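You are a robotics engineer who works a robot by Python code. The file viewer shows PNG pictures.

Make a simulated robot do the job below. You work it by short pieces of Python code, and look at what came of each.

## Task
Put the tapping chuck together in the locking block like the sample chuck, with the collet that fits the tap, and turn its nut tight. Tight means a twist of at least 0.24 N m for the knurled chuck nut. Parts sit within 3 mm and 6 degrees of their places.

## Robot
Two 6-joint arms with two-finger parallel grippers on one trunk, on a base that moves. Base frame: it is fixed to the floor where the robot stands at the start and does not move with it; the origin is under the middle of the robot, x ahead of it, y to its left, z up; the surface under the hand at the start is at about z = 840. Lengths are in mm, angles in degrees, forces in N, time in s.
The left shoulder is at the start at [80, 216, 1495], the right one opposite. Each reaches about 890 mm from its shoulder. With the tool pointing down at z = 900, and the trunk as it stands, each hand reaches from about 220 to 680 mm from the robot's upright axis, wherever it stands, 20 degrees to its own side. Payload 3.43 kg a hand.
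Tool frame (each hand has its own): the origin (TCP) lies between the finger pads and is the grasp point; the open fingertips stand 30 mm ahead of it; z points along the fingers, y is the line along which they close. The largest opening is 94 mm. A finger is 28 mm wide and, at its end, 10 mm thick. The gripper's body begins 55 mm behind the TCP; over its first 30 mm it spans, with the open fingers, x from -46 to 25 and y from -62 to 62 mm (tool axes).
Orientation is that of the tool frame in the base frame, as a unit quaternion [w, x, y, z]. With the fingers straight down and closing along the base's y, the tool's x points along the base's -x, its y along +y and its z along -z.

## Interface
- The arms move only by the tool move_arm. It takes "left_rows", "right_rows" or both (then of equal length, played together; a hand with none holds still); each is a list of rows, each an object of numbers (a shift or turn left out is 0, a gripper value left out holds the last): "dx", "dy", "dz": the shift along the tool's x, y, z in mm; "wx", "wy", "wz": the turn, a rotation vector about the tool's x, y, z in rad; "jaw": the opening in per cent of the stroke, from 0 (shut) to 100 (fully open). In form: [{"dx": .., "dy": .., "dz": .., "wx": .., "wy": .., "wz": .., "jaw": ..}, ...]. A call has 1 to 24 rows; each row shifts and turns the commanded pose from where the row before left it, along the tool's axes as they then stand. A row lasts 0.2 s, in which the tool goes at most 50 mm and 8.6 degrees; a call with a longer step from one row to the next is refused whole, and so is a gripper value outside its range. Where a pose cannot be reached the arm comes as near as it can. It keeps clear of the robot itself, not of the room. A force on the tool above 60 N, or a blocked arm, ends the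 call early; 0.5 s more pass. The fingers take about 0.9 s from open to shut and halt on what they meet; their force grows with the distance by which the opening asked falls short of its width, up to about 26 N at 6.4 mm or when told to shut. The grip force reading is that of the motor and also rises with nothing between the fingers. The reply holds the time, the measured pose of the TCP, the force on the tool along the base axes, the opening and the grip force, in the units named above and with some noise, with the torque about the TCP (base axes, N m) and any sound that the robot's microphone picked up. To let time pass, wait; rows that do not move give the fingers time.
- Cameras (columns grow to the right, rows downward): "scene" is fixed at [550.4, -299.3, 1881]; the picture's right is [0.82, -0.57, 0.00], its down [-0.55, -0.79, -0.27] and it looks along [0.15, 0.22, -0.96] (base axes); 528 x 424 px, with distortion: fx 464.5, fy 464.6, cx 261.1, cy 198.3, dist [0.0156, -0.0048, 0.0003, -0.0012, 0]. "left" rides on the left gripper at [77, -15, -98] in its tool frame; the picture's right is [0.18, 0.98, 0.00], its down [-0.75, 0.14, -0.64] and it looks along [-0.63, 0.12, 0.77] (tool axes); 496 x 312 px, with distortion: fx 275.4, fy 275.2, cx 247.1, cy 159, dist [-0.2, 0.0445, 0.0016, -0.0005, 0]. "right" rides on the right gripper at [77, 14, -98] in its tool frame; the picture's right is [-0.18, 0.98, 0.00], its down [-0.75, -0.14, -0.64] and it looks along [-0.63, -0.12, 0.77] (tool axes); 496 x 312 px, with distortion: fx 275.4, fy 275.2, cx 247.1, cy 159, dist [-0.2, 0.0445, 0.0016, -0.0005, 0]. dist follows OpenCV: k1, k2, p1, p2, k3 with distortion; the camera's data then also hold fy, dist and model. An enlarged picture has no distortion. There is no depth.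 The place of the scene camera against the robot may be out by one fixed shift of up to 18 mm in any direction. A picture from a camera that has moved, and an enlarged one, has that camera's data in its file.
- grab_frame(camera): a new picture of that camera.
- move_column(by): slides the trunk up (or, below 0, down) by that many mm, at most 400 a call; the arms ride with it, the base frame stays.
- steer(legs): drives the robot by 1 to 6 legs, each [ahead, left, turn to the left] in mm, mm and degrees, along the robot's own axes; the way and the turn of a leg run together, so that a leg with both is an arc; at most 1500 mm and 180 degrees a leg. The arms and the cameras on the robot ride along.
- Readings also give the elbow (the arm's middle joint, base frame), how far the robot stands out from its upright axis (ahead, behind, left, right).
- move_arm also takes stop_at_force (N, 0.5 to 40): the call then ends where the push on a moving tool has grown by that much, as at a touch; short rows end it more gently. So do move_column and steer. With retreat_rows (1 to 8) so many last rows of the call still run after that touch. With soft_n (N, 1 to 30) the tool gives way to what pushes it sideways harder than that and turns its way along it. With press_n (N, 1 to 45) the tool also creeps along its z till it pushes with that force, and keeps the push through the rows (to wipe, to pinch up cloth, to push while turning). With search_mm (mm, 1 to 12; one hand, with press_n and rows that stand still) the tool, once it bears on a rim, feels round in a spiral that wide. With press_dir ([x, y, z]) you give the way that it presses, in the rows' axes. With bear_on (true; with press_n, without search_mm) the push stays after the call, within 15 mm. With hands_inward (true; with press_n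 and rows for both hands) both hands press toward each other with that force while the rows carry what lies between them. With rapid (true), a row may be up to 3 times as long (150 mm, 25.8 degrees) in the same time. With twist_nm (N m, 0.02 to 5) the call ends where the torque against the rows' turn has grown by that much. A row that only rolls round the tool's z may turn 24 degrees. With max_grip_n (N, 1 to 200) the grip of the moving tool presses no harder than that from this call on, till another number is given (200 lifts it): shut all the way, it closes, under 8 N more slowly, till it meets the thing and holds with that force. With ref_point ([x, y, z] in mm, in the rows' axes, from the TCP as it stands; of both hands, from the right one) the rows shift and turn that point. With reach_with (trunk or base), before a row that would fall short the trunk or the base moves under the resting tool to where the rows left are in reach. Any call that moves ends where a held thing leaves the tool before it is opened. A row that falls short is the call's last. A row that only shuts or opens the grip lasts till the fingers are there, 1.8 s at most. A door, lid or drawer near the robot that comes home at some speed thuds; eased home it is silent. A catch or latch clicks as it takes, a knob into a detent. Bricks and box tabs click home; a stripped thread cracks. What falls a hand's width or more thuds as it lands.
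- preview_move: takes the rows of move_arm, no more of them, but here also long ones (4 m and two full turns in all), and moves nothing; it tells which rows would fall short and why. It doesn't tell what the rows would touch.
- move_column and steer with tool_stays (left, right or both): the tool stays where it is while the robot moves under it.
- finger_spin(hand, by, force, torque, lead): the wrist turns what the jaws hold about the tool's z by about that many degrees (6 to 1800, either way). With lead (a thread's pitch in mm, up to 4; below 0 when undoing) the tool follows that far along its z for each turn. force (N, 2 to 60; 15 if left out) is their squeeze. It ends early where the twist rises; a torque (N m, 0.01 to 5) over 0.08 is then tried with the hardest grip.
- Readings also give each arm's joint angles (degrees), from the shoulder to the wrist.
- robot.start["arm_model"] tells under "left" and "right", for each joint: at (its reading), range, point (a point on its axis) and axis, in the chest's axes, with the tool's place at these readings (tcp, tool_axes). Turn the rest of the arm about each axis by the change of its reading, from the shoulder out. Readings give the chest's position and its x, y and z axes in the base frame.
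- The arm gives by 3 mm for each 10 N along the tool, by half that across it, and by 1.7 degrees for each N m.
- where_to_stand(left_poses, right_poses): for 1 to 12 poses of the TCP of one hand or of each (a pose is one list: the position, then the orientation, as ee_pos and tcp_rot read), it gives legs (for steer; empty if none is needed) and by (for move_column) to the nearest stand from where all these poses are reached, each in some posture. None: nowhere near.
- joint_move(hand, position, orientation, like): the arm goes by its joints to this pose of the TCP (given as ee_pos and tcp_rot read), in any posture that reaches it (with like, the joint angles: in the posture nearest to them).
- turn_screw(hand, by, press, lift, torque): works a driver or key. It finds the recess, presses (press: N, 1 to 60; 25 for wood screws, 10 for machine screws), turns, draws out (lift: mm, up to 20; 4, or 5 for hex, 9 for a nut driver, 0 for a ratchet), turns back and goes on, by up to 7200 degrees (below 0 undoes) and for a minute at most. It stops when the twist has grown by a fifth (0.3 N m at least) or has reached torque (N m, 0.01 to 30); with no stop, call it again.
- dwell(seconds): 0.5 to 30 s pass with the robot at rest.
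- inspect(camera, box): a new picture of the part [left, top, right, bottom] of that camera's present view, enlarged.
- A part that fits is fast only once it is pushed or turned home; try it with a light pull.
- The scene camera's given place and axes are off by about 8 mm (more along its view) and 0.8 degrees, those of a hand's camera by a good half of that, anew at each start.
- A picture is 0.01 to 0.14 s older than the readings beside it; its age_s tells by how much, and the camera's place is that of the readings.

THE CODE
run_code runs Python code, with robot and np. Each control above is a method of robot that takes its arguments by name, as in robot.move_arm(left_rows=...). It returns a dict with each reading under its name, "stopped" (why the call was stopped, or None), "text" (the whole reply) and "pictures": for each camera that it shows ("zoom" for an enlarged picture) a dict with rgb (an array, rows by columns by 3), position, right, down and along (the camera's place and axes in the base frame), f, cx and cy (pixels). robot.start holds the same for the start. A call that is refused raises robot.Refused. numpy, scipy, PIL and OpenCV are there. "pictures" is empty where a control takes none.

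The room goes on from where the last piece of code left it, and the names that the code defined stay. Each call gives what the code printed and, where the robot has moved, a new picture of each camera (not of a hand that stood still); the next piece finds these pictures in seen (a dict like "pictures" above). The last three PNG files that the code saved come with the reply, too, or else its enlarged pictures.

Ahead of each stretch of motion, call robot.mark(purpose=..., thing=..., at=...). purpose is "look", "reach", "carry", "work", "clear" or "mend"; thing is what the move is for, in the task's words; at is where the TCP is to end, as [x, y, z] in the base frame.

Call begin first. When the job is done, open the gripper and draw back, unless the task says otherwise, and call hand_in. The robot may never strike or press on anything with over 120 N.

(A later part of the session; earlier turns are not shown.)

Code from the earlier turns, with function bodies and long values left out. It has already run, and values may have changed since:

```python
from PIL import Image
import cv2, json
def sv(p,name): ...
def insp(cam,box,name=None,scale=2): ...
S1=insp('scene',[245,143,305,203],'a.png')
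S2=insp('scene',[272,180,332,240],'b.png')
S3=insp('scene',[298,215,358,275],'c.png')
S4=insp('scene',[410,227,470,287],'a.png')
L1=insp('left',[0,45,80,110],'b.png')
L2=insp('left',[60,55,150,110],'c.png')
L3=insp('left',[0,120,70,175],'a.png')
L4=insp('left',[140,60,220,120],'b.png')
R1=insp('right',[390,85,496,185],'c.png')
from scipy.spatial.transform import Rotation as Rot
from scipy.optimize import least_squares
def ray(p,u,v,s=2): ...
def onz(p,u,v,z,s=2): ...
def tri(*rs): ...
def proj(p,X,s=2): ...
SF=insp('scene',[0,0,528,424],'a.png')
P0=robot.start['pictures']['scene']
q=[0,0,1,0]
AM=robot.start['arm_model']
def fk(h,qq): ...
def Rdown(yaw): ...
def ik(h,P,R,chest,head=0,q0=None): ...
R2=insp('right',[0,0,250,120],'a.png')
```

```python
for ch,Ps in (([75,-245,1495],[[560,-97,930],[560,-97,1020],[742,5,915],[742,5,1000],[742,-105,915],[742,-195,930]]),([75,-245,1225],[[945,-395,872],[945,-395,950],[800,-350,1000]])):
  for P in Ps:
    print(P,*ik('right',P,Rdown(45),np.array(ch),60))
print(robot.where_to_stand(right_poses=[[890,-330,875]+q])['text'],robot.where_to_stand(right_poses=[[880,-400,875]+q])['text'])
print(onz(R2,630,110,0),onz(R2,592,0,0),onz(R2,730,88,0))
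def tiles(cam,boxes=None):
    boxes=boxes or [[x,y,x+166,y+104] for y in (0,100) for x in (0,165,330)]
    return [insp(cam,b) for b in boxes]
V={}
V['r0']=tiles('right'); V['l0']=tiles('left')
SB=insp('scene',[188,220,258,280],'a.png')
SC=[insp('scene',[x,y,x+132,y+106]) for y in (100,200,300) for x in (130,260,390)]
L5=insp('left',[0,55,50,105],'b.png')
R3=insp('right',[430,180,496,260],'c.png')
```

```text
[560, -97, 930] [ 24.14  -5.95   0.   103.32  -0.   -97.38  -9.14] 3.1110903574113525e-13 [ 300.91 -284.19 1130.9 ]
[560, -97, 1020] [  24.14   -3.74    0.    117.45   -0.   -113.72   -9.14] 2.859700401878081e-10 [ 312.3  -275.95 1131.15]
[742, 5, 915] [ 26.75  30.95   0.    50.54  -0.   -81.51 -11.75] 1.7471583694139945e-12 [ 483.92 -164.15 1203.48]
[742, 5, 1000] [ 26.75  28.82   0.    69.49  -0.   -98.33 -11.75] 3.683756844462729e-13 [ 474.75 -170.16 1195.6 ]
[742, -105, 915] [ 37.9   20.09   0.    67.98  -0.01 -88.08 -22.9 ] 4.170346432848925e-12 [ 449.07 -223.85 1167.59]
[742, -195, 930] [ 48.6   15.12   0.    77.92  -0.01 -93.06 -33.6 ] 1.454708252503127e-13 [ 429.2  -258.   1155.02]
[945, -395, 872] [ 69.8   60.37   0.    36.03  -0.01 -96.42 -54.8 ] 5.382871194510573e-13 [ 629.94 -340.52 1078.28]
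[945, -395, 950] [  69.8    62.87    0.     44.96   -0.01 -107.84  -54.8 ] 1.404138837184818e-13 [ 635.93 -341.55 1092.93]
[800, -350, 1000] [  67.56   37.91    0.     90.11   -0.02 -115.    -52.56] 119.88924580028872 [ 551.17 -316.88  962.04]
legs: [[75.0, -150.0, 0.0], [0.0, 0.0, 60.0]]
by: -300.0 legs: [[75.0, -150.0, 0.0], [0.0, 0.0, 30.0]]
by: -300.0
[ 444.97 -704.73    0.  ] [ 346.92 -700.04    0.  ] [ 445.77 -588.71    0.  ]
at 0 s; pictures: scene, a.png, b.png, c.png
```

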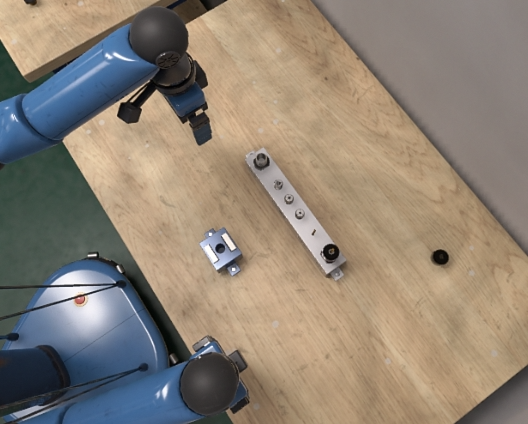

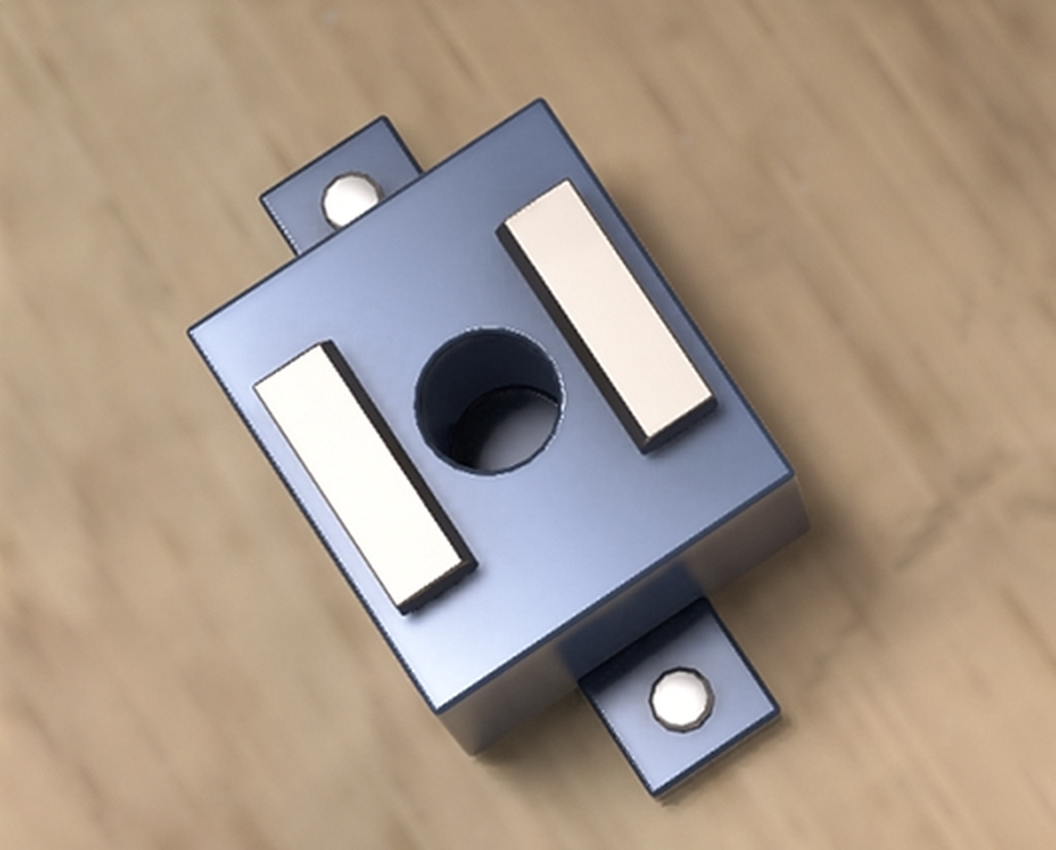

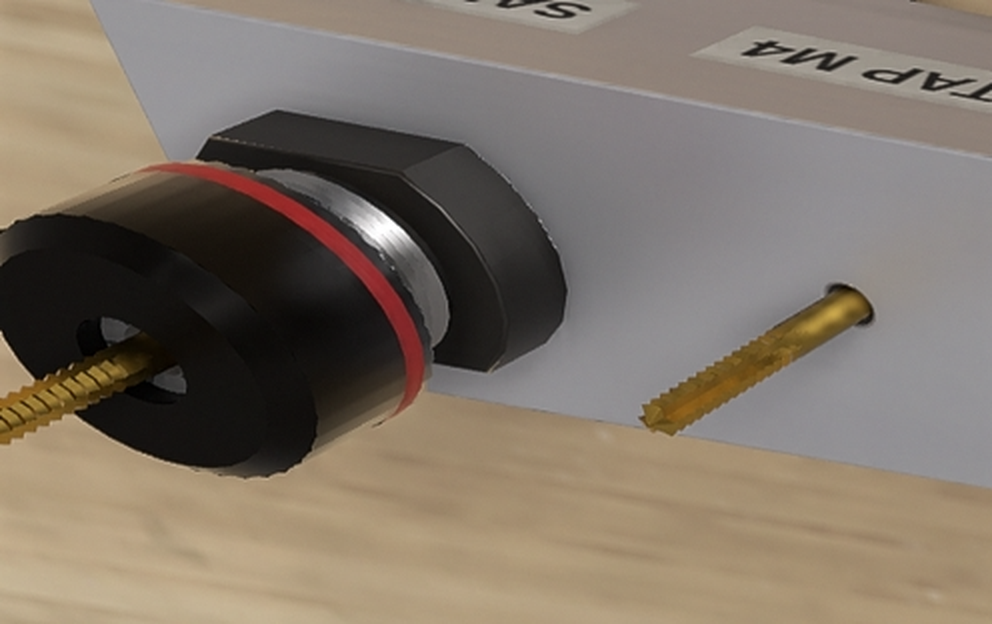

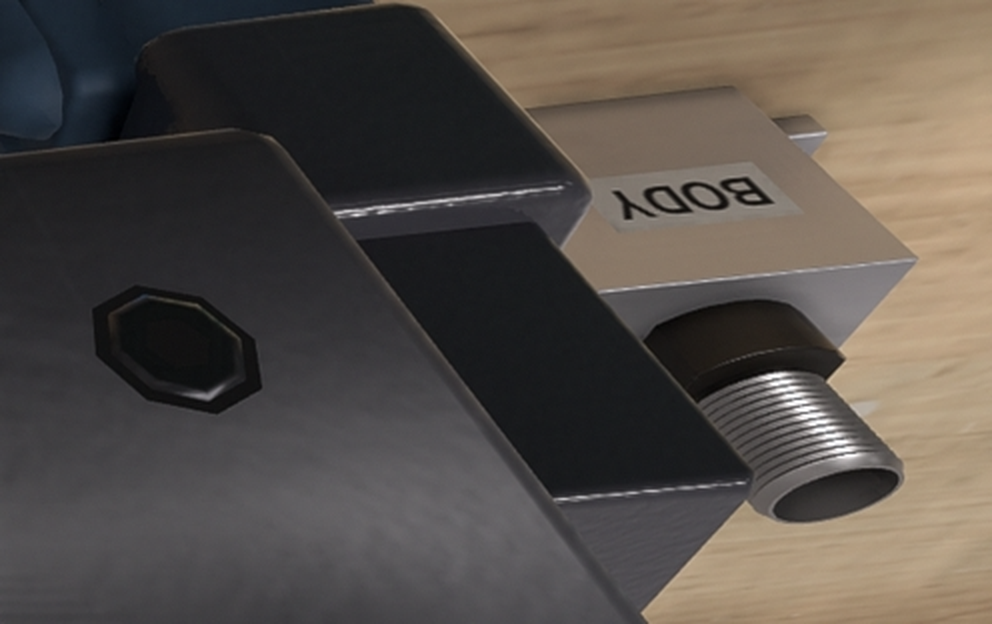

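```python
th=np.radians(60); k=2*np.sin(th/2)/th
d=Rot.from_euler('z',-th/2).apply([72-1.2,-240+0.6,0])/k
print(d)
robot.mark(purpose='reach',thing='chuck body',at=[742,8,930])
r=robot.steer(legs=[[float(d[0]),float(d[1]),60.0]])
print(r['text'])
```

```text
[ -61.14 -254.18    0.  ]
time_s: 3.2
left_ee_pos: [309.4, 353.9, 1135.1]
left_tcp_rot: [0.0, -0.503, 0.865, 0.0]
left_ft_force: [0.7, 0.5, -0.2]
left_wrist_torque: [-0.01, 0.01, -0.01]
left_opening: 94.3
left_gripper_force: 0.0
left_joint angles: [-13.3, 40.3, 0.0, 74.1, 0.0, -114.5, 13.2]
left_elbow: [102.8, 130.6, 1243.0]
right_ee_pos: [556.5, -8.4, 999.0]
right_tcp_rot: [-0.001, -0.503, 0.864, 0.0]
right_ft_force: [0.7, 0.3, -0.4]
right_wrist_torque: [0.0, 0.03, -0.03]
right_opening: 94.1
right_gripper_force: 0.0
right_joint angles: [14.4, 3.4, 0.0, 105.9, 0.0, -109.3, -14.4]
right_elbow: [337.8, -237.1, 1133.7]
trunk travel left (down, up): [-826.0, 14.0]
robot x, y, heading: [77.1, -236.3, 60.4]
stands out: [680.0, 379.0, 373.0, 369.0]
chest position: [71.8, -237.1, 1495.0]
chest axes: [[0.494, 0.8695, -0.0003], [-0.8695, 0.494, -0.0007], [-0.0005, 0.0006, 1.0]]
at 3 s; pictures: scene, right, left
```

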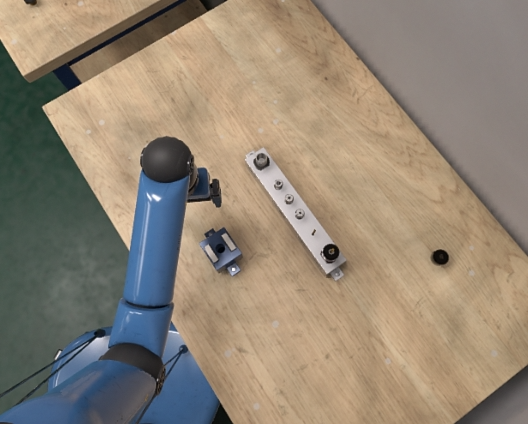

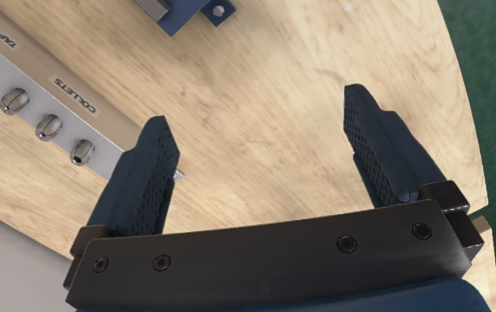

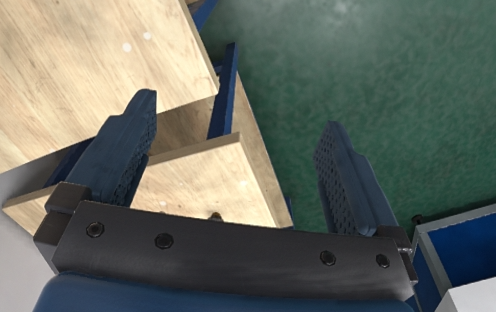

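```python
V['r1']=tiles('right')
A1=insp('right',[0,70,130,180],'a.png')
A2=insp('right',[130,0,250,60],'b.png')
A3=insp('right',[120,100,220,200],'c.png')
for p in V['r1']+[A1,A2,A3]: print(p['position'],p['along']*100,p['age_s'])
for i in range(3):
    r=robot.grab_frame(camera='right'); print(r['text'],r['pictures']['right']['position'])
```

```text
[ 506.9  -68.2 1098.2] [ 41.46  48.98 -76.69] 0.033
[ 506.9  -68.2 1098.2] [ 41.46  48.98 -76.69] 0.033
[ 506.9  -68.2 1098.2] [ 41.46  48.98 -76.69] 0.033
[ 506.9  -68.2 1098.2] [ 41.46  48.98 -76.69] 0.033
[ 506.9  -68.2 1098.2] [ 41.46  48.98 -76.69] 0.033
[ 506.9  -68.2 1098.2] [ 41.46  48.98 -76.69] 0.033
[ 506.9  -68.2 1098.2] [ 41.46  48.98 -76.69] 0.033
[ 506.9  -68.2 1098.2] [ 41.46  48.98 -76.69] 0.033
[ 506.9  -68.2 1098.2] [ 41.46  48.98 -76.69] 0.033
taken [ 506.9  -68.2 1098.2]
taken [ 506.9  -68.2 1098.2]
taken [ 506.9  -68.2 1098.2]
at 3 s; pictures: a.png, b.png, c.png
```

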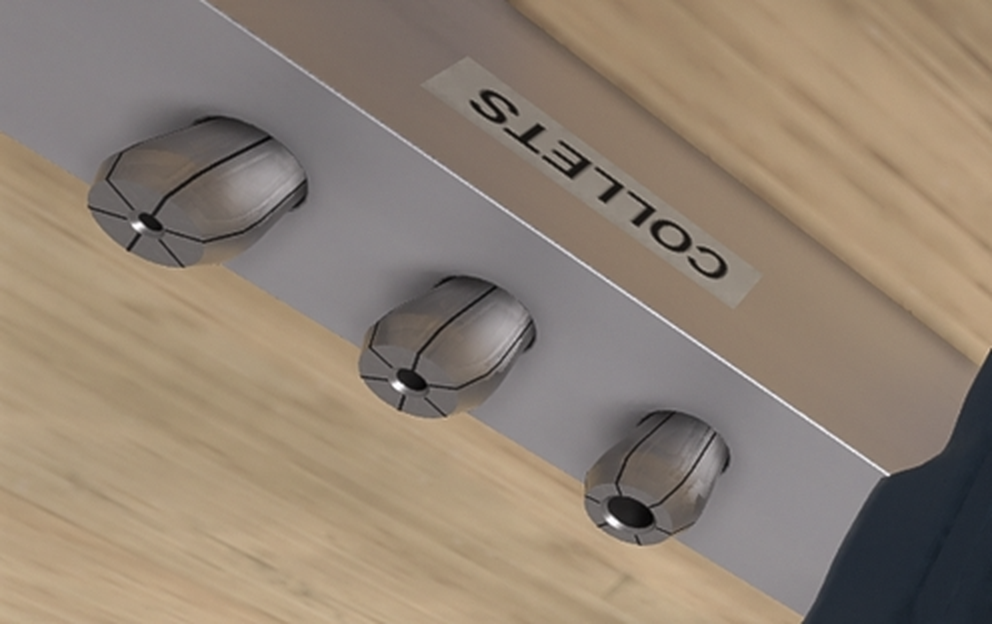

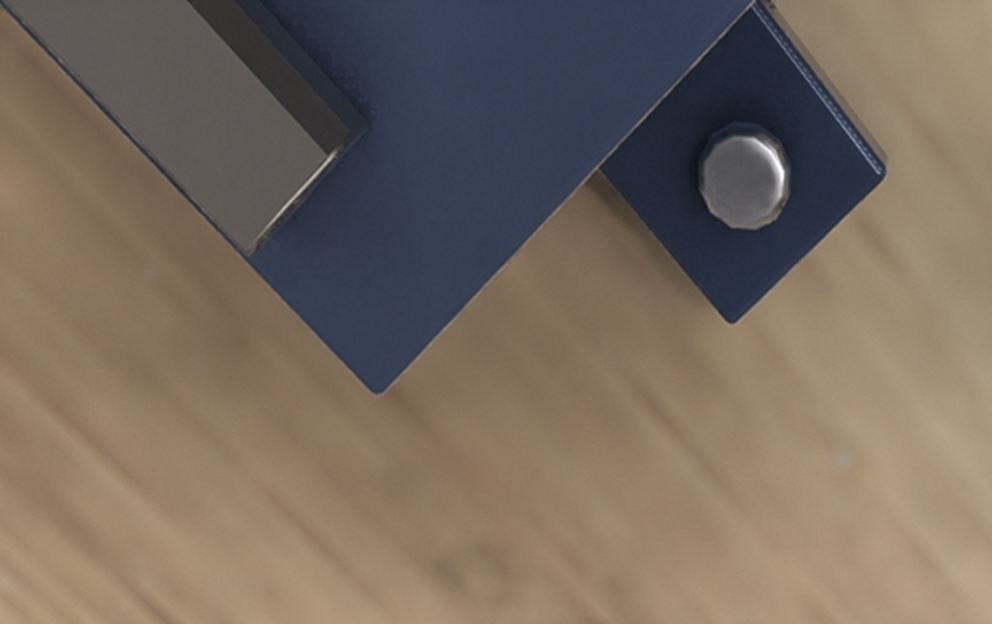

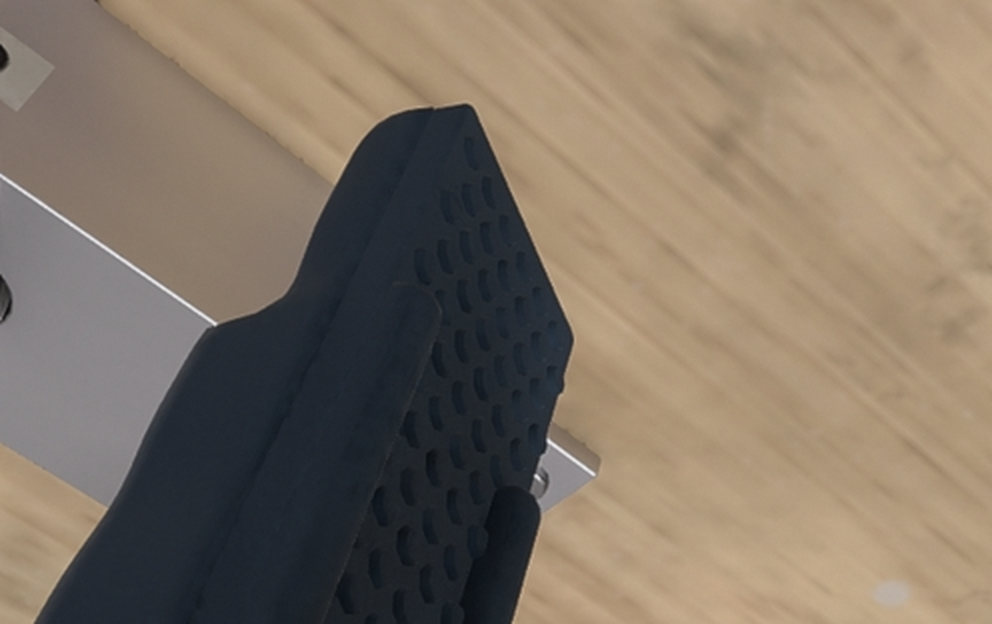

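```python
F1=insp('right',[125,105,215,185],'a.png')
F2=insp('right',[310,75,410,165],'b.png')
def q2R(q): return Rot.from_quat([q[1],q[2],q[3],q[0]]).as_matrix()
def camR(p):
    M=np.array([p['right'],p['down'],p['along']]).T; U,_,Vt=np.linalg.svd(M); return U@Vt
MO=[]
def logm(r,p):
    R=q2R(r['right_tcp_rot']); MO.append((R.T@(p['position']-np.array(r['right_ee_pos'])),R.T@camR(p)))
logm(robot.start,R1); logm({'right_tcp_rot':[-0.001,-0.503,0.864,0],'right_ee_pos':[556.5,-8.4,999.0]},F1)
for m in MO: print(m[0],m[1].T.round(4).tolist())
print(tri(ray(A1,411,380),ray(L2,475,389)),tri(ray(A1,630,513),ray(L2,760,440)),tri(ray(A1,149,222),ray(L2,183,338)))
print(tri(ray(A2,378,396),ray(R1,695,497)),tri(ray(R3,916,259),ray(L4,697,214)),tri(ray(R3,838,492),ray(L4,428,456)),tri(ray(R3,736,86),ray(L4,741,87)))
```

```text
[ 76.   14.3 -99.1] [[-0.1838, 0.983, 0.0003], [-0.754, -0.1408, -0.6416], [-0.6306, -0.1182, 0.767]]
[ 76.66  13.71 -99.05] [[-0.1848, 0.9828, 0.0008], [-0.7526, -0.141, -0.6432], [-0.632, -0.1195, 0.7657]]
(array([734.64, -95.22, 911.43]), array([1.51, 1.51])) (array([734.35, -55.24, 912.43]), array([1.94, 1.94])) (array([ 735.18, -135.5 ,  910.36]), array([1.01, 1.01]))
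(array([586.16, -64.2 , 893.35]), array([1.76, 1.76])) (array([710.58,  36.65, 890.65]), array([1.7, 1.7])) (array([734.78,   7.71, 925.01]), array([1.72, 1.72])) (array([710.36,  37.04, 844.07]), array([1.85, 1.85]))
at 3 s; pictures: a.png, b.png
```

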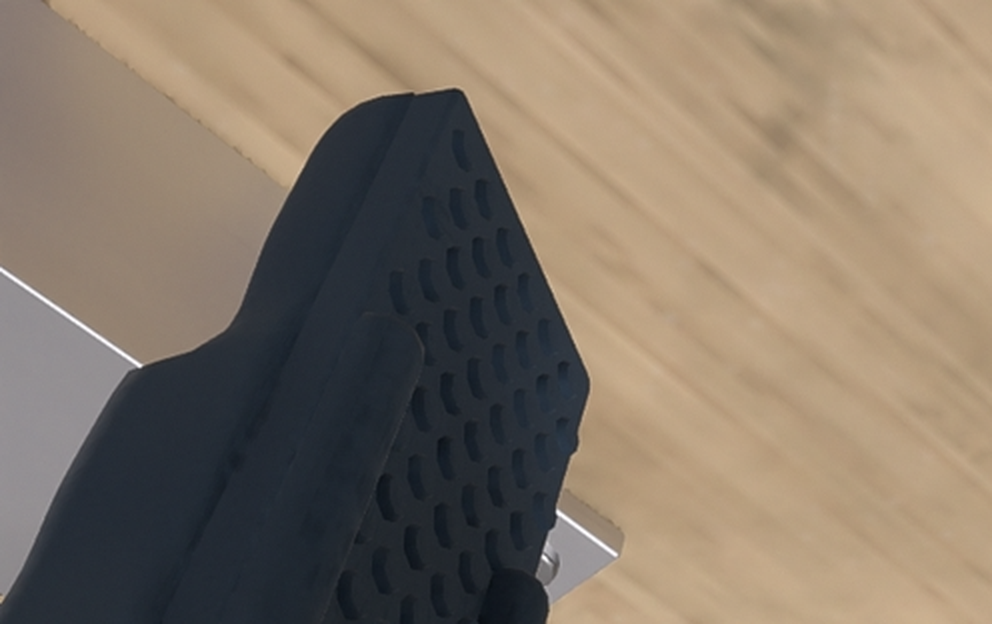

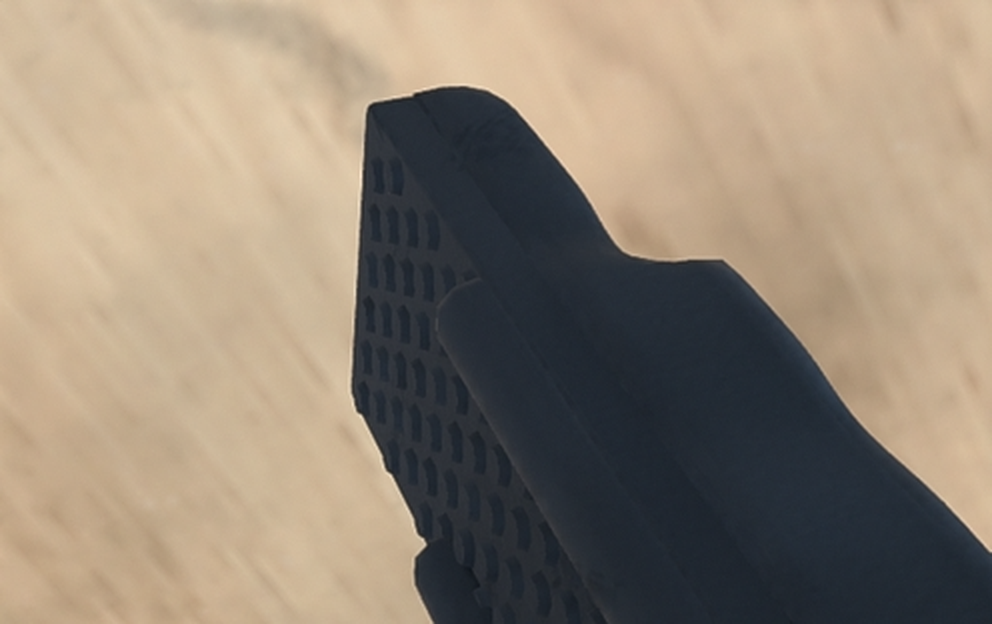

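```python
MT=np.array([76.6,14.2,-98.4]); MR=MO[0][1].copy()
def toolpic(p,t=None,R=None):
    t=MT if t is None else t; R=MR if R is None else R
    return dict(p,position=t,right=R[:,0],down=R[:,1],along=R[:,2])
FT=[(F1,461,88),(F1,591,381),(F2,368,104),(F2,351,390)]
for p,u,v in FT: print(onz(toolpic(p),u,v,30))
# observations: name -> list of (cam, pic, u, v)
OB={}
def ob(n,cam,p,u,v): OB.setdefault(n,[]).append((cam,p,u,v))
ob('rk_bn','s',S1,99,230);ob('rk_bn','l',L4,697,214);ob('rk_bn','r',R3,916,259)
ob('rk_bf','s',S1,366,58);ob('rk_bf','l',L4,673,529)
ob('rk_sn','s',S3,511,831);ob('rk_sn','l',L1,46,84)
ob('rk_bn0','l',L4,741,87);ob('rk_bn0','r',R3,736,86)
ob('body','s',S1,335,207);ob('body','l',L4,428,456);ob('body','r',R3,838,493)
ob('cb','s',S1,576,565);ob('cb','l',L2,760,440);ob('cb','r',A1,630,513)
ob('cm','s',S2,344,251);ob('cm','l',L2,475,389);ob('cm','r',A1,411,380)
ob('cs','s',S2,499,463);ob('cs','l',L2,183,338);ob('cs','r',A1,149,222)
ob('taph','s',S2,682,765);ob('taph','l',L1,630,325)
ob('tapt','s',S2,709,706);ob('tapt','l',L1,485,412)
ob('nut','s',S4,549,420);ob('nut','l',L3,0,360)
ob('b_nr','s',SB,437,714);ob('b_nr','r',R1,420,281)
ob('b_nl','s',SB,186,331);ob('b_nl','r',R1,860,218)
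ob('b_fl','s',SB,542,97);ob('b_fl','r',R1,695,497);ob('b_fl','r',A2,378,396)
ob('b_h','s',SB,489,401);ob('b_h','r',R1,568,395)
ob('b_bolt','s',SB,352,201);ob('b_bolt','r',A2,745,181)
ob('lab_c1','l',L2,382,57);ob('lab_c1','r',A1,468,56)
ob('lab_c2','l',L2,780,133);ob('lab_c2','r',A1,763,274)
ob('lab_c3','l',L2,754,166);ob('lab_c3','r',A1,736,309)
ob('lab_b1','l',L4,644,121);ob('lab_b1','r',R3,750,162)
ob('lab_b2','l',L4,632,158);ob('lab_b2','r',R3,802,214)
def corr(p,e):
    R=camR(p); R2=R@Rot.from_rotvec(np.radians(e[3:6])).as_matrix()
    return dict(p,position=p['position']+R@e[:3],right=R2[:,0],down=R2[:,1],along=R2[:,2])
CI={'r':0,'l':1,'s':2}
def BA(verbose=True,wf=1.0):
    global E,PT
    names=[n for n in OB if len(OB[n])>1]
    X0=np.array([tri(*[ray(p,u,v) for c,p,u,v in OB[n]])[0] for n in names])
    def res(x,lab=False):
        e=x[:18].reshape(3,6); fp=x[18:21]; X=x[21:].reshape(-1,3); out=[];L=[]
        for n,Xi in zip(names,X):
            for c,p,u,v in OB[n]:
                pc=corr(p,e[CI[c]]); dist=(Xi-pc['position'])@pc['along']
                rr=(proj(pc,Xi)-[u,v])*dist/(2*p['f']); out+=list(rr/(0.15+dist/5000)); L.append((n,c,rr))
        for (p,u,v),(sx,sy) in zip(FT,[(1,-1),(-1,-1),(1,1),(-1,1)]):
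            pc=corr(toolpic(p),e[0]); rr=(proj(pc,[sx*fp[0],sy*fp[1],fp[2]])-[u,v])*150/(2*p['f']); out+=list(wf*rr/0.2); L.append(('ft','r',rr))
        out+=list((fp-[13,47,30])/[3,1,0.5])
        out+=list(e[0]/[3,3,4,.4,.4,.4])+list(e[1]/[3,3,4,.4,.4,.4])+list(e[2]/[12,12,15,.7,.7,.7])
        return L if lab else np.array(out)
    s=least_squares(res,np.r_[np.zeros(18),13,47,30,X0.ravel()],loss='soft_l1')
    E=s.x[:18].reshape(3,6); PT=dict(zip(names,s.x[21:].reshape(-1,3)))
    print(E,s.x[18:21],s.cost)
    L=res(s.x,True)
    for n in names+['ft']: print(n,PT.get(n),[(c,round(float(np.linalg.norm(rr)),2)) for m,c,rr in L if m==n])
BA()
```

```text
[ 10.29 -44.48  30.  ]
[-17.24 -44.43  30.  ]
[10.36 52.71 30.  ]
[-16.94  52.54  30.  ]
[[-4.99 -1.94  1.02  0.14  0.13  0.09]
 [ 2.48 -0.88 -3.95  0.37  0.06 -0.53]
 [-9.49 10.56 23.21  0.51 -0.75  0.17]] [13.46 47.68 29.96] 10.347241366176473
rk_bn [709.55  36.   886.79] [('s', 0.03), ('l', 0.03), ('r', 0.02)]
rk_bf [760.75  36.24 885.95] [('s', 0.08), ('l', 0.03)]
rk_sn [ 707.39 -270.7   889.36] [('s', 0.04), ('l', 0.01)]
rk_bn0 [708.76  36.19 840.25] [('l', 0.09), ('r', 0.08)]
body [734.84   6.88 921.2 ] [('s', 0.21), ('l', 0.17), ('r', 0.29)]
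cb [734.49 -57.81 909.66] [('s', 0.06), ('l', 0.12), ('r', 0.07)]
cm [734.04 -97.68 909.79] [('s', 0.03), ('l', 0.03), ('r', 0.02)]
cs [ 733.91 -137.51  909.84] [('s', 0.12), ('l', 0.05), ('r', 0.06)]
taph [ 733.36 -187.11  888.45] [('s', 0.03), ('l', 0.01)]
tapt [ 733.77 -186.83  927.38] [('s', 0.16), ('l', 0.06)]
nut [ 934.44 -379.65  863.11] [('s', 0.03), ('l', 0.01)]
b_nr [ 523.76 -135.76  890.07] [('s', 0.1), ('r', 0.03)]
b_nl [523.89 -66.84 890.43] [('s', 0.02), ('r', 0.0)]
b_fl [587.27 -67.17 890.36] [('s', 0.24), ('r', 0.03), ('r', 0.06)]
b_h [ 555.27 -101.34  890.4 ] [('s', 0.0), ('r', 0.0)]
b_bolt [555.52 -54.62 849.92] [('s', 0.02), ('r', 0.0)]
lab_c1 [ 707.17 -127.26  862.19] [('l', 0.11), ('r', 0.07)]
lab_c2 [706.58 -68.   863.45] [('l', 0.19), ('r', 0.14)]
lab_c3 [707.16 -67.51 876.2 ] [('l', 0.15), ('r', 0.11)]
lab_b1 [708.72  24.42 860.27] [('l', 0.02), ('r', 0.02)]
lab_b2 [709.07  24.69 873.74] [('l', 0.26), ('r', 0.3)]
ft None [('r', 0.05), ('r', 0.05), ('r', 0.09), ('r', 0.11)]
at 3 s; pictures: none, as the robot has not moved
```

```python
def C(p,c='r'): return corr(p,E[CI[c]])
a=onz(C(S1,'s'),329,366,898);b=onz(C(S1,'s'),447,291,898);print('flat',a,b,np.degrees(np.arctan2(*(b-a)[1::-1])))
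def pose(p=None):
    p=p or robot.grab_frame(camera='right')['pictures']['right']
    R=camR(p)@MR.T; return p['position']-R@MT,R
def ypr(R): 
    return Rot.from_matrix(R@np.diag([-1.,1,-1])).as_euler('zyx',degrees=True)
def mkrows(Ps,Rs,jaws=None):
    rows=[]
    for i in range(1,len(Ps)):
        d=Rs[i-1].T@(Ps[i]-Ps[i-1]); w=Rot.from_matrix(Rs[i-1].T@Rs[i]).as_rotvec()
        row=dict(zip(['dx','dy','dz','wx','wy','wz'],map(float,np.r_[d,w])))
        if jaws is not None: row['jaw']=float(jaws)
        rows.append(row)
    return rows
def plan(way,yaw=None,jaw=None,step=35,astep=7,rad=30,nmin=2,rot=(0,1),start=None):
    P0,R0=start or pose()
    W=[P0]+[np.array(w,float) for w in way]
    pts=[W[0]]
    for i in range(1,len(W)-1):
        a,b,c=W[i-1],W[i],W[i+1]
        r1=min(rad,np.linalg.norm(b-a)*.5); r2=min(rad*1.5,np.linalg.norm(c-b)*.5)
        p1=b+(a-b)/np.linalg.norm(a-b)*r1; p2=b+(c-b)/np.linalg.norm(c-b)*r2
        for t in np.linspace(0,1,15): pts.append((1-t)**2*p1+2*t*(1-t)*b+t*t*p2)
    pts.append(W[-1]); pts=np.array(pts)
    s=np.r_[0,np.cumsum(np.linalg.norm(np.diff(pts,axis=0),axis=1))]
    R1=R0 if yaw is None else (Rdown(yaw) if np.isscalar(yaw) else yaw)
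    w=Rot.from_matrix(R0.T@R1).as_rotvec(); ang=np.degrees(np.linalg.norm(w))
    n=int(max(nmin,np.ceil(1.34*s[-1]/step),np.ceil(1.34*ang/astep/(rot[1]-rot[0]))))
    t=np.linspace(0,1,n+1); a=.25
    u=np.where(t<a,t*t/(2*a),np.where(t>1-a,(1-a)-(1-t)**2/(2*a),t-a/2))/(1-a)
    Ps=np.array([np.interp(u*s[-1],s,pts[:,k]) for k in range(3)]).T
    ur=np.clip((u-rot[0])/(rot[1]-rot[0]),0,1)
    Rs=[R0@Rot.from_rotvec(w*x).as_matrix() for x in ur]
    return mkrows(Ps,Rs,jaw)
def rep(r):
    p=robot.grab_frame(camera='right')['pictures']['right']; P,R=pose(p)
    if 'right_ee_pos' in r: logm(r,p)
    print('t',r.get('time_s'),'stop:',r['stopped'],'| P',P,'ypr',ypr(R),'read',r.get('right_ee_pos'),'F',r.get('right_ft_force'),'T',r.get('right_wrist_torque'),'open',r.get('right_opening'),'gf',r.get('right_gripper_force'),'q',r.get('right_joint angles'),'chest',r.get('chest position'))
    known=set(robot.start.keys())
    ex={k:v for k,v in r.items() if k not in known}
    if ex: print(ex)
def go(way,yaw=None,jaw=None,kw={},**k):
    rows=plan(way,yaw,jaw,**k); r=robot.move_arm(right_rows=rows,**kw); rep(r); return r
rows=plan([[735,7,975]],0,50); print(len(rows),robot.preview_move(right_rows=rows)['text'])
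robot.mark(purpose='reach',thing='chuck body',at=[735,7,931])
r=go([[735,7,975]],0,50)
```

```text
flat [724.23  -6.73 898.  ] [746.2   -7.03 898.  ] -0.7676320188433278
12 every row is in reach
t 6.0 stop: None | P [735.53   7.62 973.57] ypr [-0.05  0.21  0.23] read [735.1, 7.1, 975.3] F [-0.1, 0.0, -0.5] T [-0.01, -0.01, -0.02] open 46.6 gf 0.1 q [27.5, 27.3, 0.0, 67.7, 0.3, -94.9, 32.9] chest [71.4, -237.6, 1494.7]
{"right joints allow a turn about the tool's z of": [140.0, -200.0]}
at 6 s; pictures: scene, right
```

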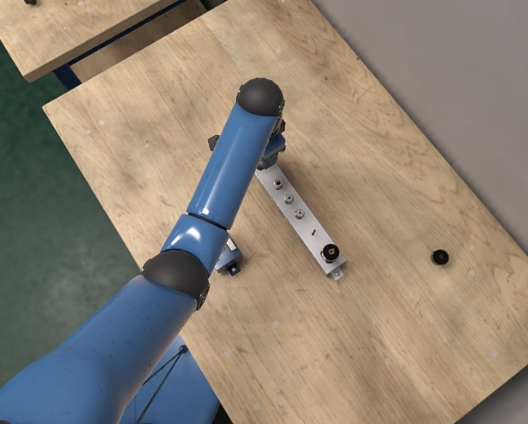

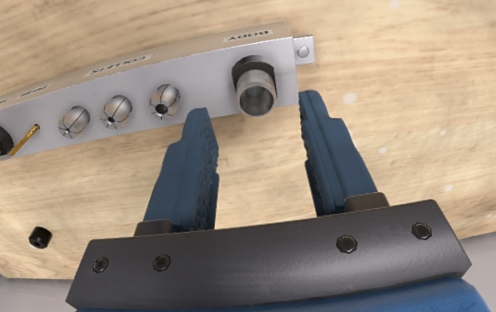

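```python
B1=insp('right',[195,20,335,125],'a.png')
B2=insp('right',[50,50,190,145],'b.png')
B3=insp('right',[0,100,90,165],'c.png')
B4=insp('right',[10,212,80,262])
B5=insp('right',[180,80,340,180])
V['r2']=tiles('right')
```

```text
at 6 s; pictures: a.png, b.png, c.png
```

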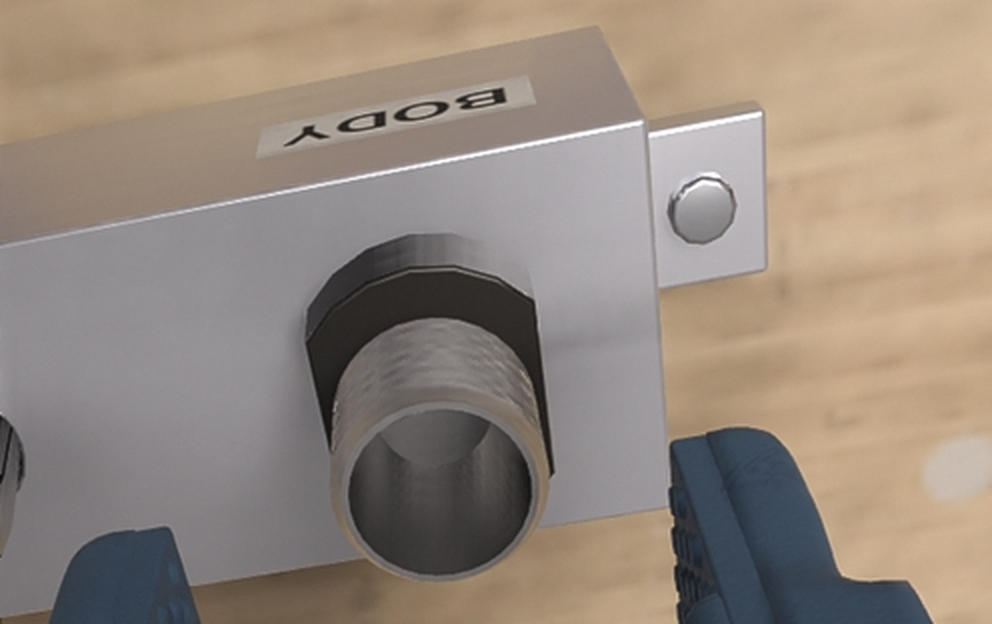

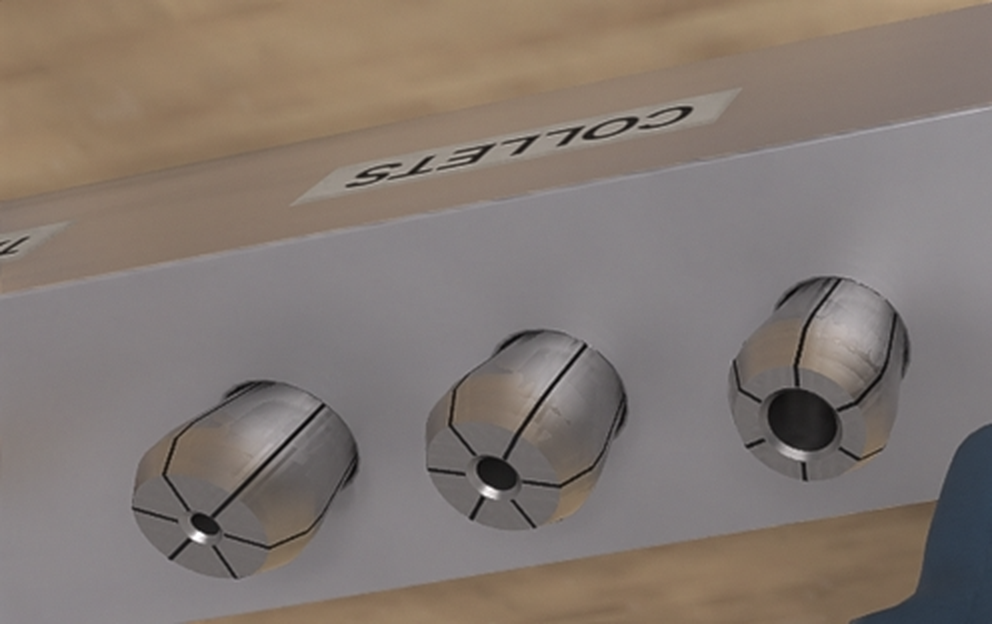

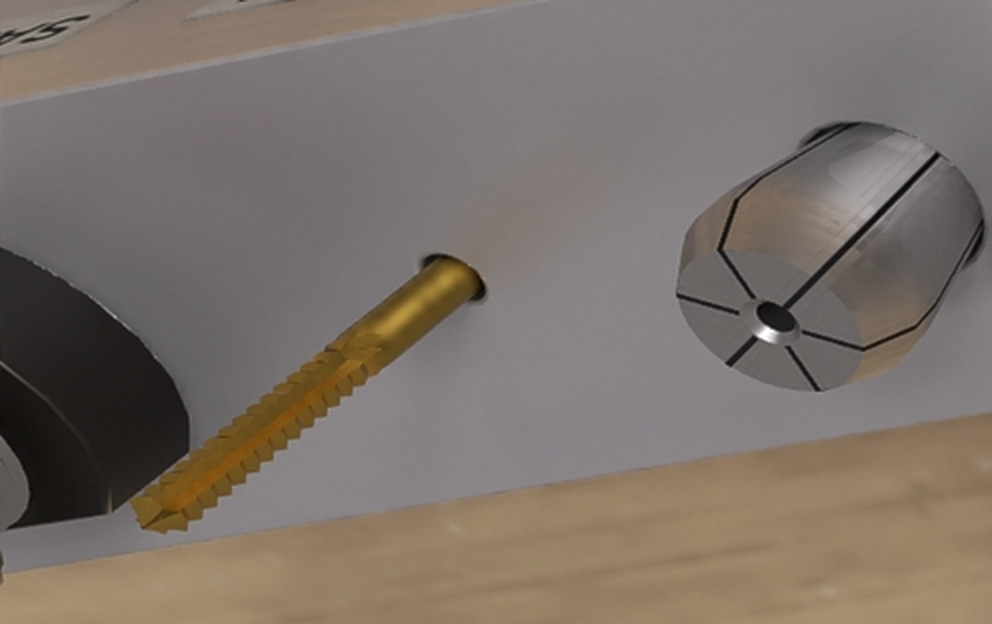

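```python
def show(p,name,scale=2,gamma=1.0,marks=None):
    a=(255*(p['rgb']/255.)**gamma).astype(np.uint8)
    im=np.array(Image.fromarray(a).resize((a.shape[1]*scale,a.shape[0]*scale),Image.LANCZOS))
    if marks is not None:
        for m in np.atleast_2d(marks): cv2.circle(im,(int(round(m[0]*16)),int(round(m[1]*16))),16,(0,255,0),-1,cv2.LINE_AA,4)
    Image.fromarray(im).save(name)
show(B4,'a.png',gamma=.5); show(B5,'b.png')
```

```text
at 6 s; pictures: a.png, b.png
```

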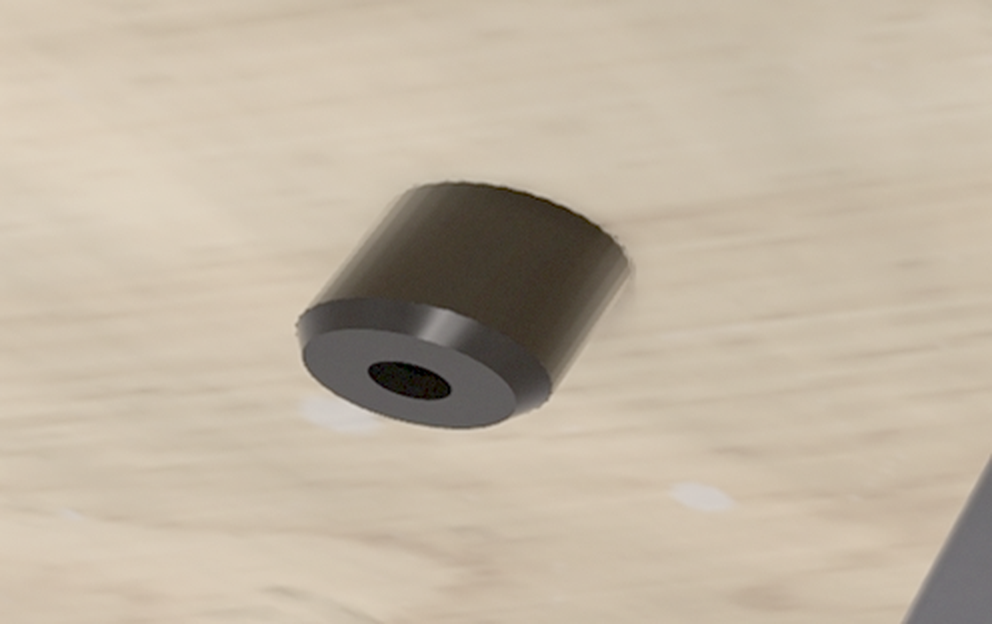

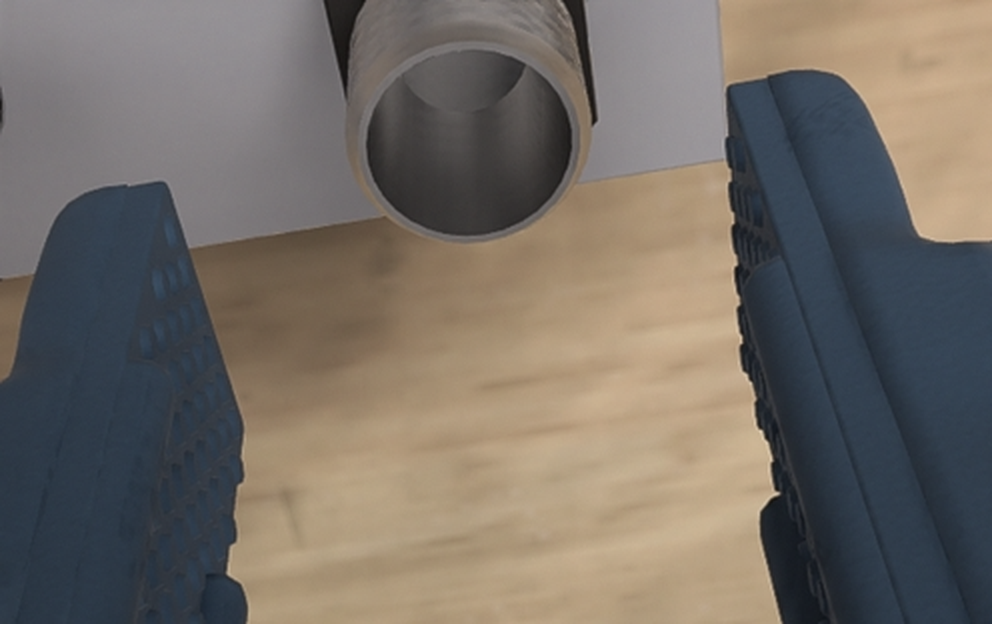

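```python
for n in('cs','cm','cb'): OB[n]=OB[n][:1]
ob('cb','l',L2,759,441);ob('cb','r',A1,629,515);ob('cb','r',B2,800,423)
ob('cm','l',L2,475,390);ob('cm','r',A1,409,382);ob('cm','r',B2,494,477)
ob('cs','l',L2,182,339);ob('cs','r',A1,145,224);ob('cs','r',B2,200,528);ob('cs','r',B3,771,322)
ob('rk_bn','r',B1,646,120);ob('rk_bf','r',B1,666,507);ob('rk_bn0','r',B1,598,25)
ob('body','r',B1,440,494.5);ob('lab_b1','r',B1,526,75);ob('lab_b2','r',B1,537,104)
ob('taph','r',B3,453,279);ob('tapt','r',B3,158,517);ob('nut','r',B4,409,381)
ob('rk_e1','r',B1,764,110);ob('rk_e1','l',L4,869,212);ob('rk_e1','s',S1,107,174)
ob('rk_e2','r',B1,767,269);ob('rk_e2','l',L4,853,347);ob('rk_e2','s',S1,223,97)
ob('spot1','r',B4,703,497);ob('spot1','l',L3,146,552);ob('spot1','s',S4,972,295)
FO=[(F1,461,88,1,-1,94.1),(F1,591,381,-1,-1,94.1),(F2,368,104,1,1,94.1),(F2,351,390,-1,1,94.1),(B5,166,181,1,-1,46.6),(B5,245,427,-1,-1,46.6),(B5,727,85,1,1,46.6)]
FLAT=[['rk_bn','rk_bf','rk_sn','taph'],['cb','cm','cs'],['b_nr','b_nl','b_fl','b_h'],['rk_bn0','spot1'],['rk_e1','rk_e2']]
print([m[0] for m in MO])
MT=np.array([76.6,14.0,-98.4])
def BA(wf=1.0,quiet=False):
    global E,PT,FP
    names=[n for n in OB if len(OB[n])>1]
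    X0=np.array([tri(*[ray(p,u,v) for c,p,u,v in OB[n]])[0] for n in names])
    def res(x,lab=False):
        e=x[:18].reshape(3,6); fp=x[18:21]; X=x[21:].reshape(-1,3); out=[];L=[];cache={}
        for n,Xi in zip(names,X):
            for c,p,u,v in OB[n]:
                if id(p) not in cache: cache[id(p)]=corr(p,e[CI[c]])
                pc=cache[id(p)]; dist=(Xi-pc['position'])@pc['along']
                rr=(proj(pc,Xi)-[u,v])*dist/(2*p['f']); out+=list(rr/(0.15+dist/5000)); L.append((n,c,rr))
        for p,u,v,sx,sy,op in FO:
            pc=corr(toolpic(p),e[0]); rr=(proj(pc,[sx*fp[0],sy*(op/2+fp[1]),fp[2]])-[u,v])*150/(2*p['f']); out+=list(wf*rr/0.15); L.append(('ft','r',rr))
        for g in FLAT:
            z=np.array([X[names.index(n)][2] for n in g]); out+=list((z-z.mean())/0.25)
        out+=list((fp-[13.5,0.3,30])/[3,1,0.5])
        out+=list(e[0]/[4,4,5,.45,.45,.45])+list(e[1]/[4,4,5,.45,.45,.45])+list(e[2]/[14,14,18,.8,.8,.8])
        return L if lab else np.array(out)
    s=least_squares(res,np.r_[E.ravel(),13.5,0.5,30,np.array([PT.get(n,x) for n,x in zip(names,X0)]).ravel()],loss='soft_l1')
    E=s.x[:18].reshape(3,6); FP=s.x[18:21]; PT=dict(zip(names,s.x[21:].reshape(-1,3)))
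    print(E,FP,s.cost)
    L=res(s.x,True)
    for n in names+['ft']:
        if not quiet or n in quiet: print(n,PT.get(n),[(c,round(float(np.linalg.norm(rr)),2)) for m,c,rr in L if m==n])
BA(0.01,['body','b_h','cm','rk_bn0']);BA()
def w(p,a,b,z,c='r'): return np.linalg.norm(onz(C(p,c),*a,z)-onz(C(p,c),*b,z))
zc=PT['cm'][2]-1
print('bores',w(B2,(190,523),(219,527),zc),w(B2,(476,471),(517,475),zc),w(B2,(768,418),(837,421),zc))
o1,d1=ray(C(B3),400,286);o2,d2=ray(C(B3),434,327); print('shank',np.linalg.norm(d1-d2)*np.linalg.norm(PT['taph']+[0,0,6]-o1))
print('body bore',w(B1,(348,492),(531,492),PT['body'][2]))
```

```text
[array([ 76. ,  14.3, -99.1]), array([ 76.66,  13.71, -99.05]), array([ 76.02,  14.44, -96.82])]
[[-5.49 -0.33  0.29 -0.06  0.28 -0.04]
 [ 2.94 -2.09 -5.18 -0.18  0.23 -0.69]
 [-8.7   8.47 19.49  0.54 -0.76 -0.1 ]] [13.39  0.32 29.99] 25.822048496259363
rk_bn0 [710.68  37.88 841.99] [('l', 0.18), ('r', 0.28), ('r', 0.1)]
body [736.14   8.43 923.48] [('s', 0.31), ('l', 0.05), ('r', 0.18), ('r', 0.08)]
cm [736.17 -96.09 911.5 ] [('s', 0.12), ('l', 0.12), ('r', 0.2), ('r', 0.11)]
b_h [ 556.86 -100.51  891.74] [('s', 0.1), ('r', 0.03)]
[[-4.99 -2.74  2.73 -0.06  0.26 -0.05]
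 [ 3.65 -4.22 -3.01 -0.17  0.21 -0.7 ]
 [-7.96  9.27 20.58  0.53 -0.81 -0.09]] [13.38  0.17 29.93] 34.80074081070758
rk_bn [710.8   38.15 885.32] [('s', 0.14), ('l', 0.08), ('r', 0.14), ('r', 0.31)]
rk_bf [761.89  38.02 885.39] [('s', 0.16), ('l', 0.55), ('r', 0.44)]
rk_sn [ 710.49 -270.24  885.58] [('s', 0.28), ('l', 0.13)]
rk_bn0 [710.52  38.34 838.35] [('l', 0.17), ('r', 0.26), ('r', 0.09)]
body [736.02   8.89 919.91] [('s', 0.39), ('l', 0.05), ('r', 0.21), ('r', 0.06)]
cb [736.25 -56.   907.76] [('s', 0.13), ('l', 0.04), ('r', 0.26), ('r', 0.28)]
cm [736.21 -96.   907.63] [('s', 0.15), ('l', 0.1), ('r', 0.36), ('r', 0.15)]
cs [ 736.26 -136.08  907.56] [('s', 0.26), ('l', 0.07), ('r', 0.6), ('r', 0.03), ('r', 0.19)]
taph [ 736.13 -185.85  885.43] [('s', 0.13), ('l', 0.13), ('r', 0.08)]
tapt [ 736.15 -185.53  924.98] [('s', 0.31), ('l', 0.23), ('r', 0.07)]
nut [ 938.62 -378.17  861.99] [('s', 0.24), ('l', 0.3), ('r', 0.16)]
b_nr [ 524.68 -135.27  888.54] [('s', 0.15), ('r', 0.06)]
b_nl [524.67 -66.03 888.61] [('s', 0.06), ('r', 0.02)]
b_fl [588.2  -66.02 888.6 ] [('s', 0.19), ('r', 0.13), ('r', 0.13)]
b_h [ 556.31 -100.45  888.62] [('s', 0.16), ('r', 0.05)]
b_bolt [556.51 -53.35 847.1 ] [('s', 0.11), ('r', 0.03)]
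lab_c1 [ 710.01 -126.1   858.53] [('l', 0.04), ('r', 0.03)]
lab_c2 [708.95 -66.35 860.33] [('l', 0.3), ('r', 0.24)]
lab_c3 [709.39 -65.87 873.27] [('l', 0.21), ('r', 0.16)]
lab_b1 [710.17  26.49 858.65] [('l', 0.1), ('r', 0.05), ('r', 0.09)]
lab_b2 [710.37  26.78 872.12] [('l', 0.15), ('r', 0.43), ('r', 0.08)]
rk_e1 [724.78  60.22 842.87] [('r', 0.08), ('l', 0.05), ('s', 0.16)]
rk_e2 [748.04  60.38 842.86] [('r', 0.12), ('l', 0.09), ('s', 0.19)]
spot1 [1014.85 -402.27  837.99] [('r', 0.34), ('l', 0.17), ('s', 0.09)]
ft None [('r', 0.21), ('r', 0.22), ('r', 0.16), ('r', 0.3), ('r', 0.3), ('r', 0.23), ('r', 0.35)]
bores 3.441991271652855 4.903288546715209 8.246895904687772
shank 4.705289732203687
body bore 20.461712615386872
at 6 s; pictures: none, as the robot has not moved
```

```python
for a,b in (((533,301),(553,474)),((308,341),(331,450))):
    a=onz(C(B1),*a,895.5);b=onz(C(B1),*b,895.5);print('flat',a,b,np.degrees(np.arctan2(*(b-a)[1::-1])))
for uv in [(332,341),(478,567),(497,229),(646,452),(322,343),(462,560)]: print(onz(C(SB,'s'),*uv,895))
robot.mark(purpose='reach',thing='chuck body',at=[736,8.8,929.5])
r=go([[736.05,8.8,929.8]],0,step=18)
G1=insp('right',[180,80,340,200],'a.png')
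```

```text
flat [725.74  22.54 895.5 ] [748.68  22.37 895.5 ] -0.42208523263057846
flat [725.61  -4.89 895.5 ] [740.13  -5.1  895.5 ] -0.839175735943109
[541.91 -81.16 895.  ]
[ 541.57 -121.68  895.  ]
[571.33 -80.82 895.  ]
[ 571.3 -121.4  895. ]
[540.52 -80.57 895.  ]
[ 540.19 -119.48  895.  ]
t 7.3 stop: None | P [735.32   5.86 931.16] ypr [-0.06 -0.25 -0.09] read [733.5, 6.7, 931.7] F [0.5, -0.1, -0.5] T [0.0, 0.02, -0.01] open 46.6 gf 0.1 q [27.4, 28.2, 0.0, 58.2, -0.2, -86.2, 33.0] chest [71.5, -237.5, 1494.7]
{"right joints allow a turn about the tool's z of": [140.0, -200.0]}
at 7 s; pictures: scene, right, a.png
```

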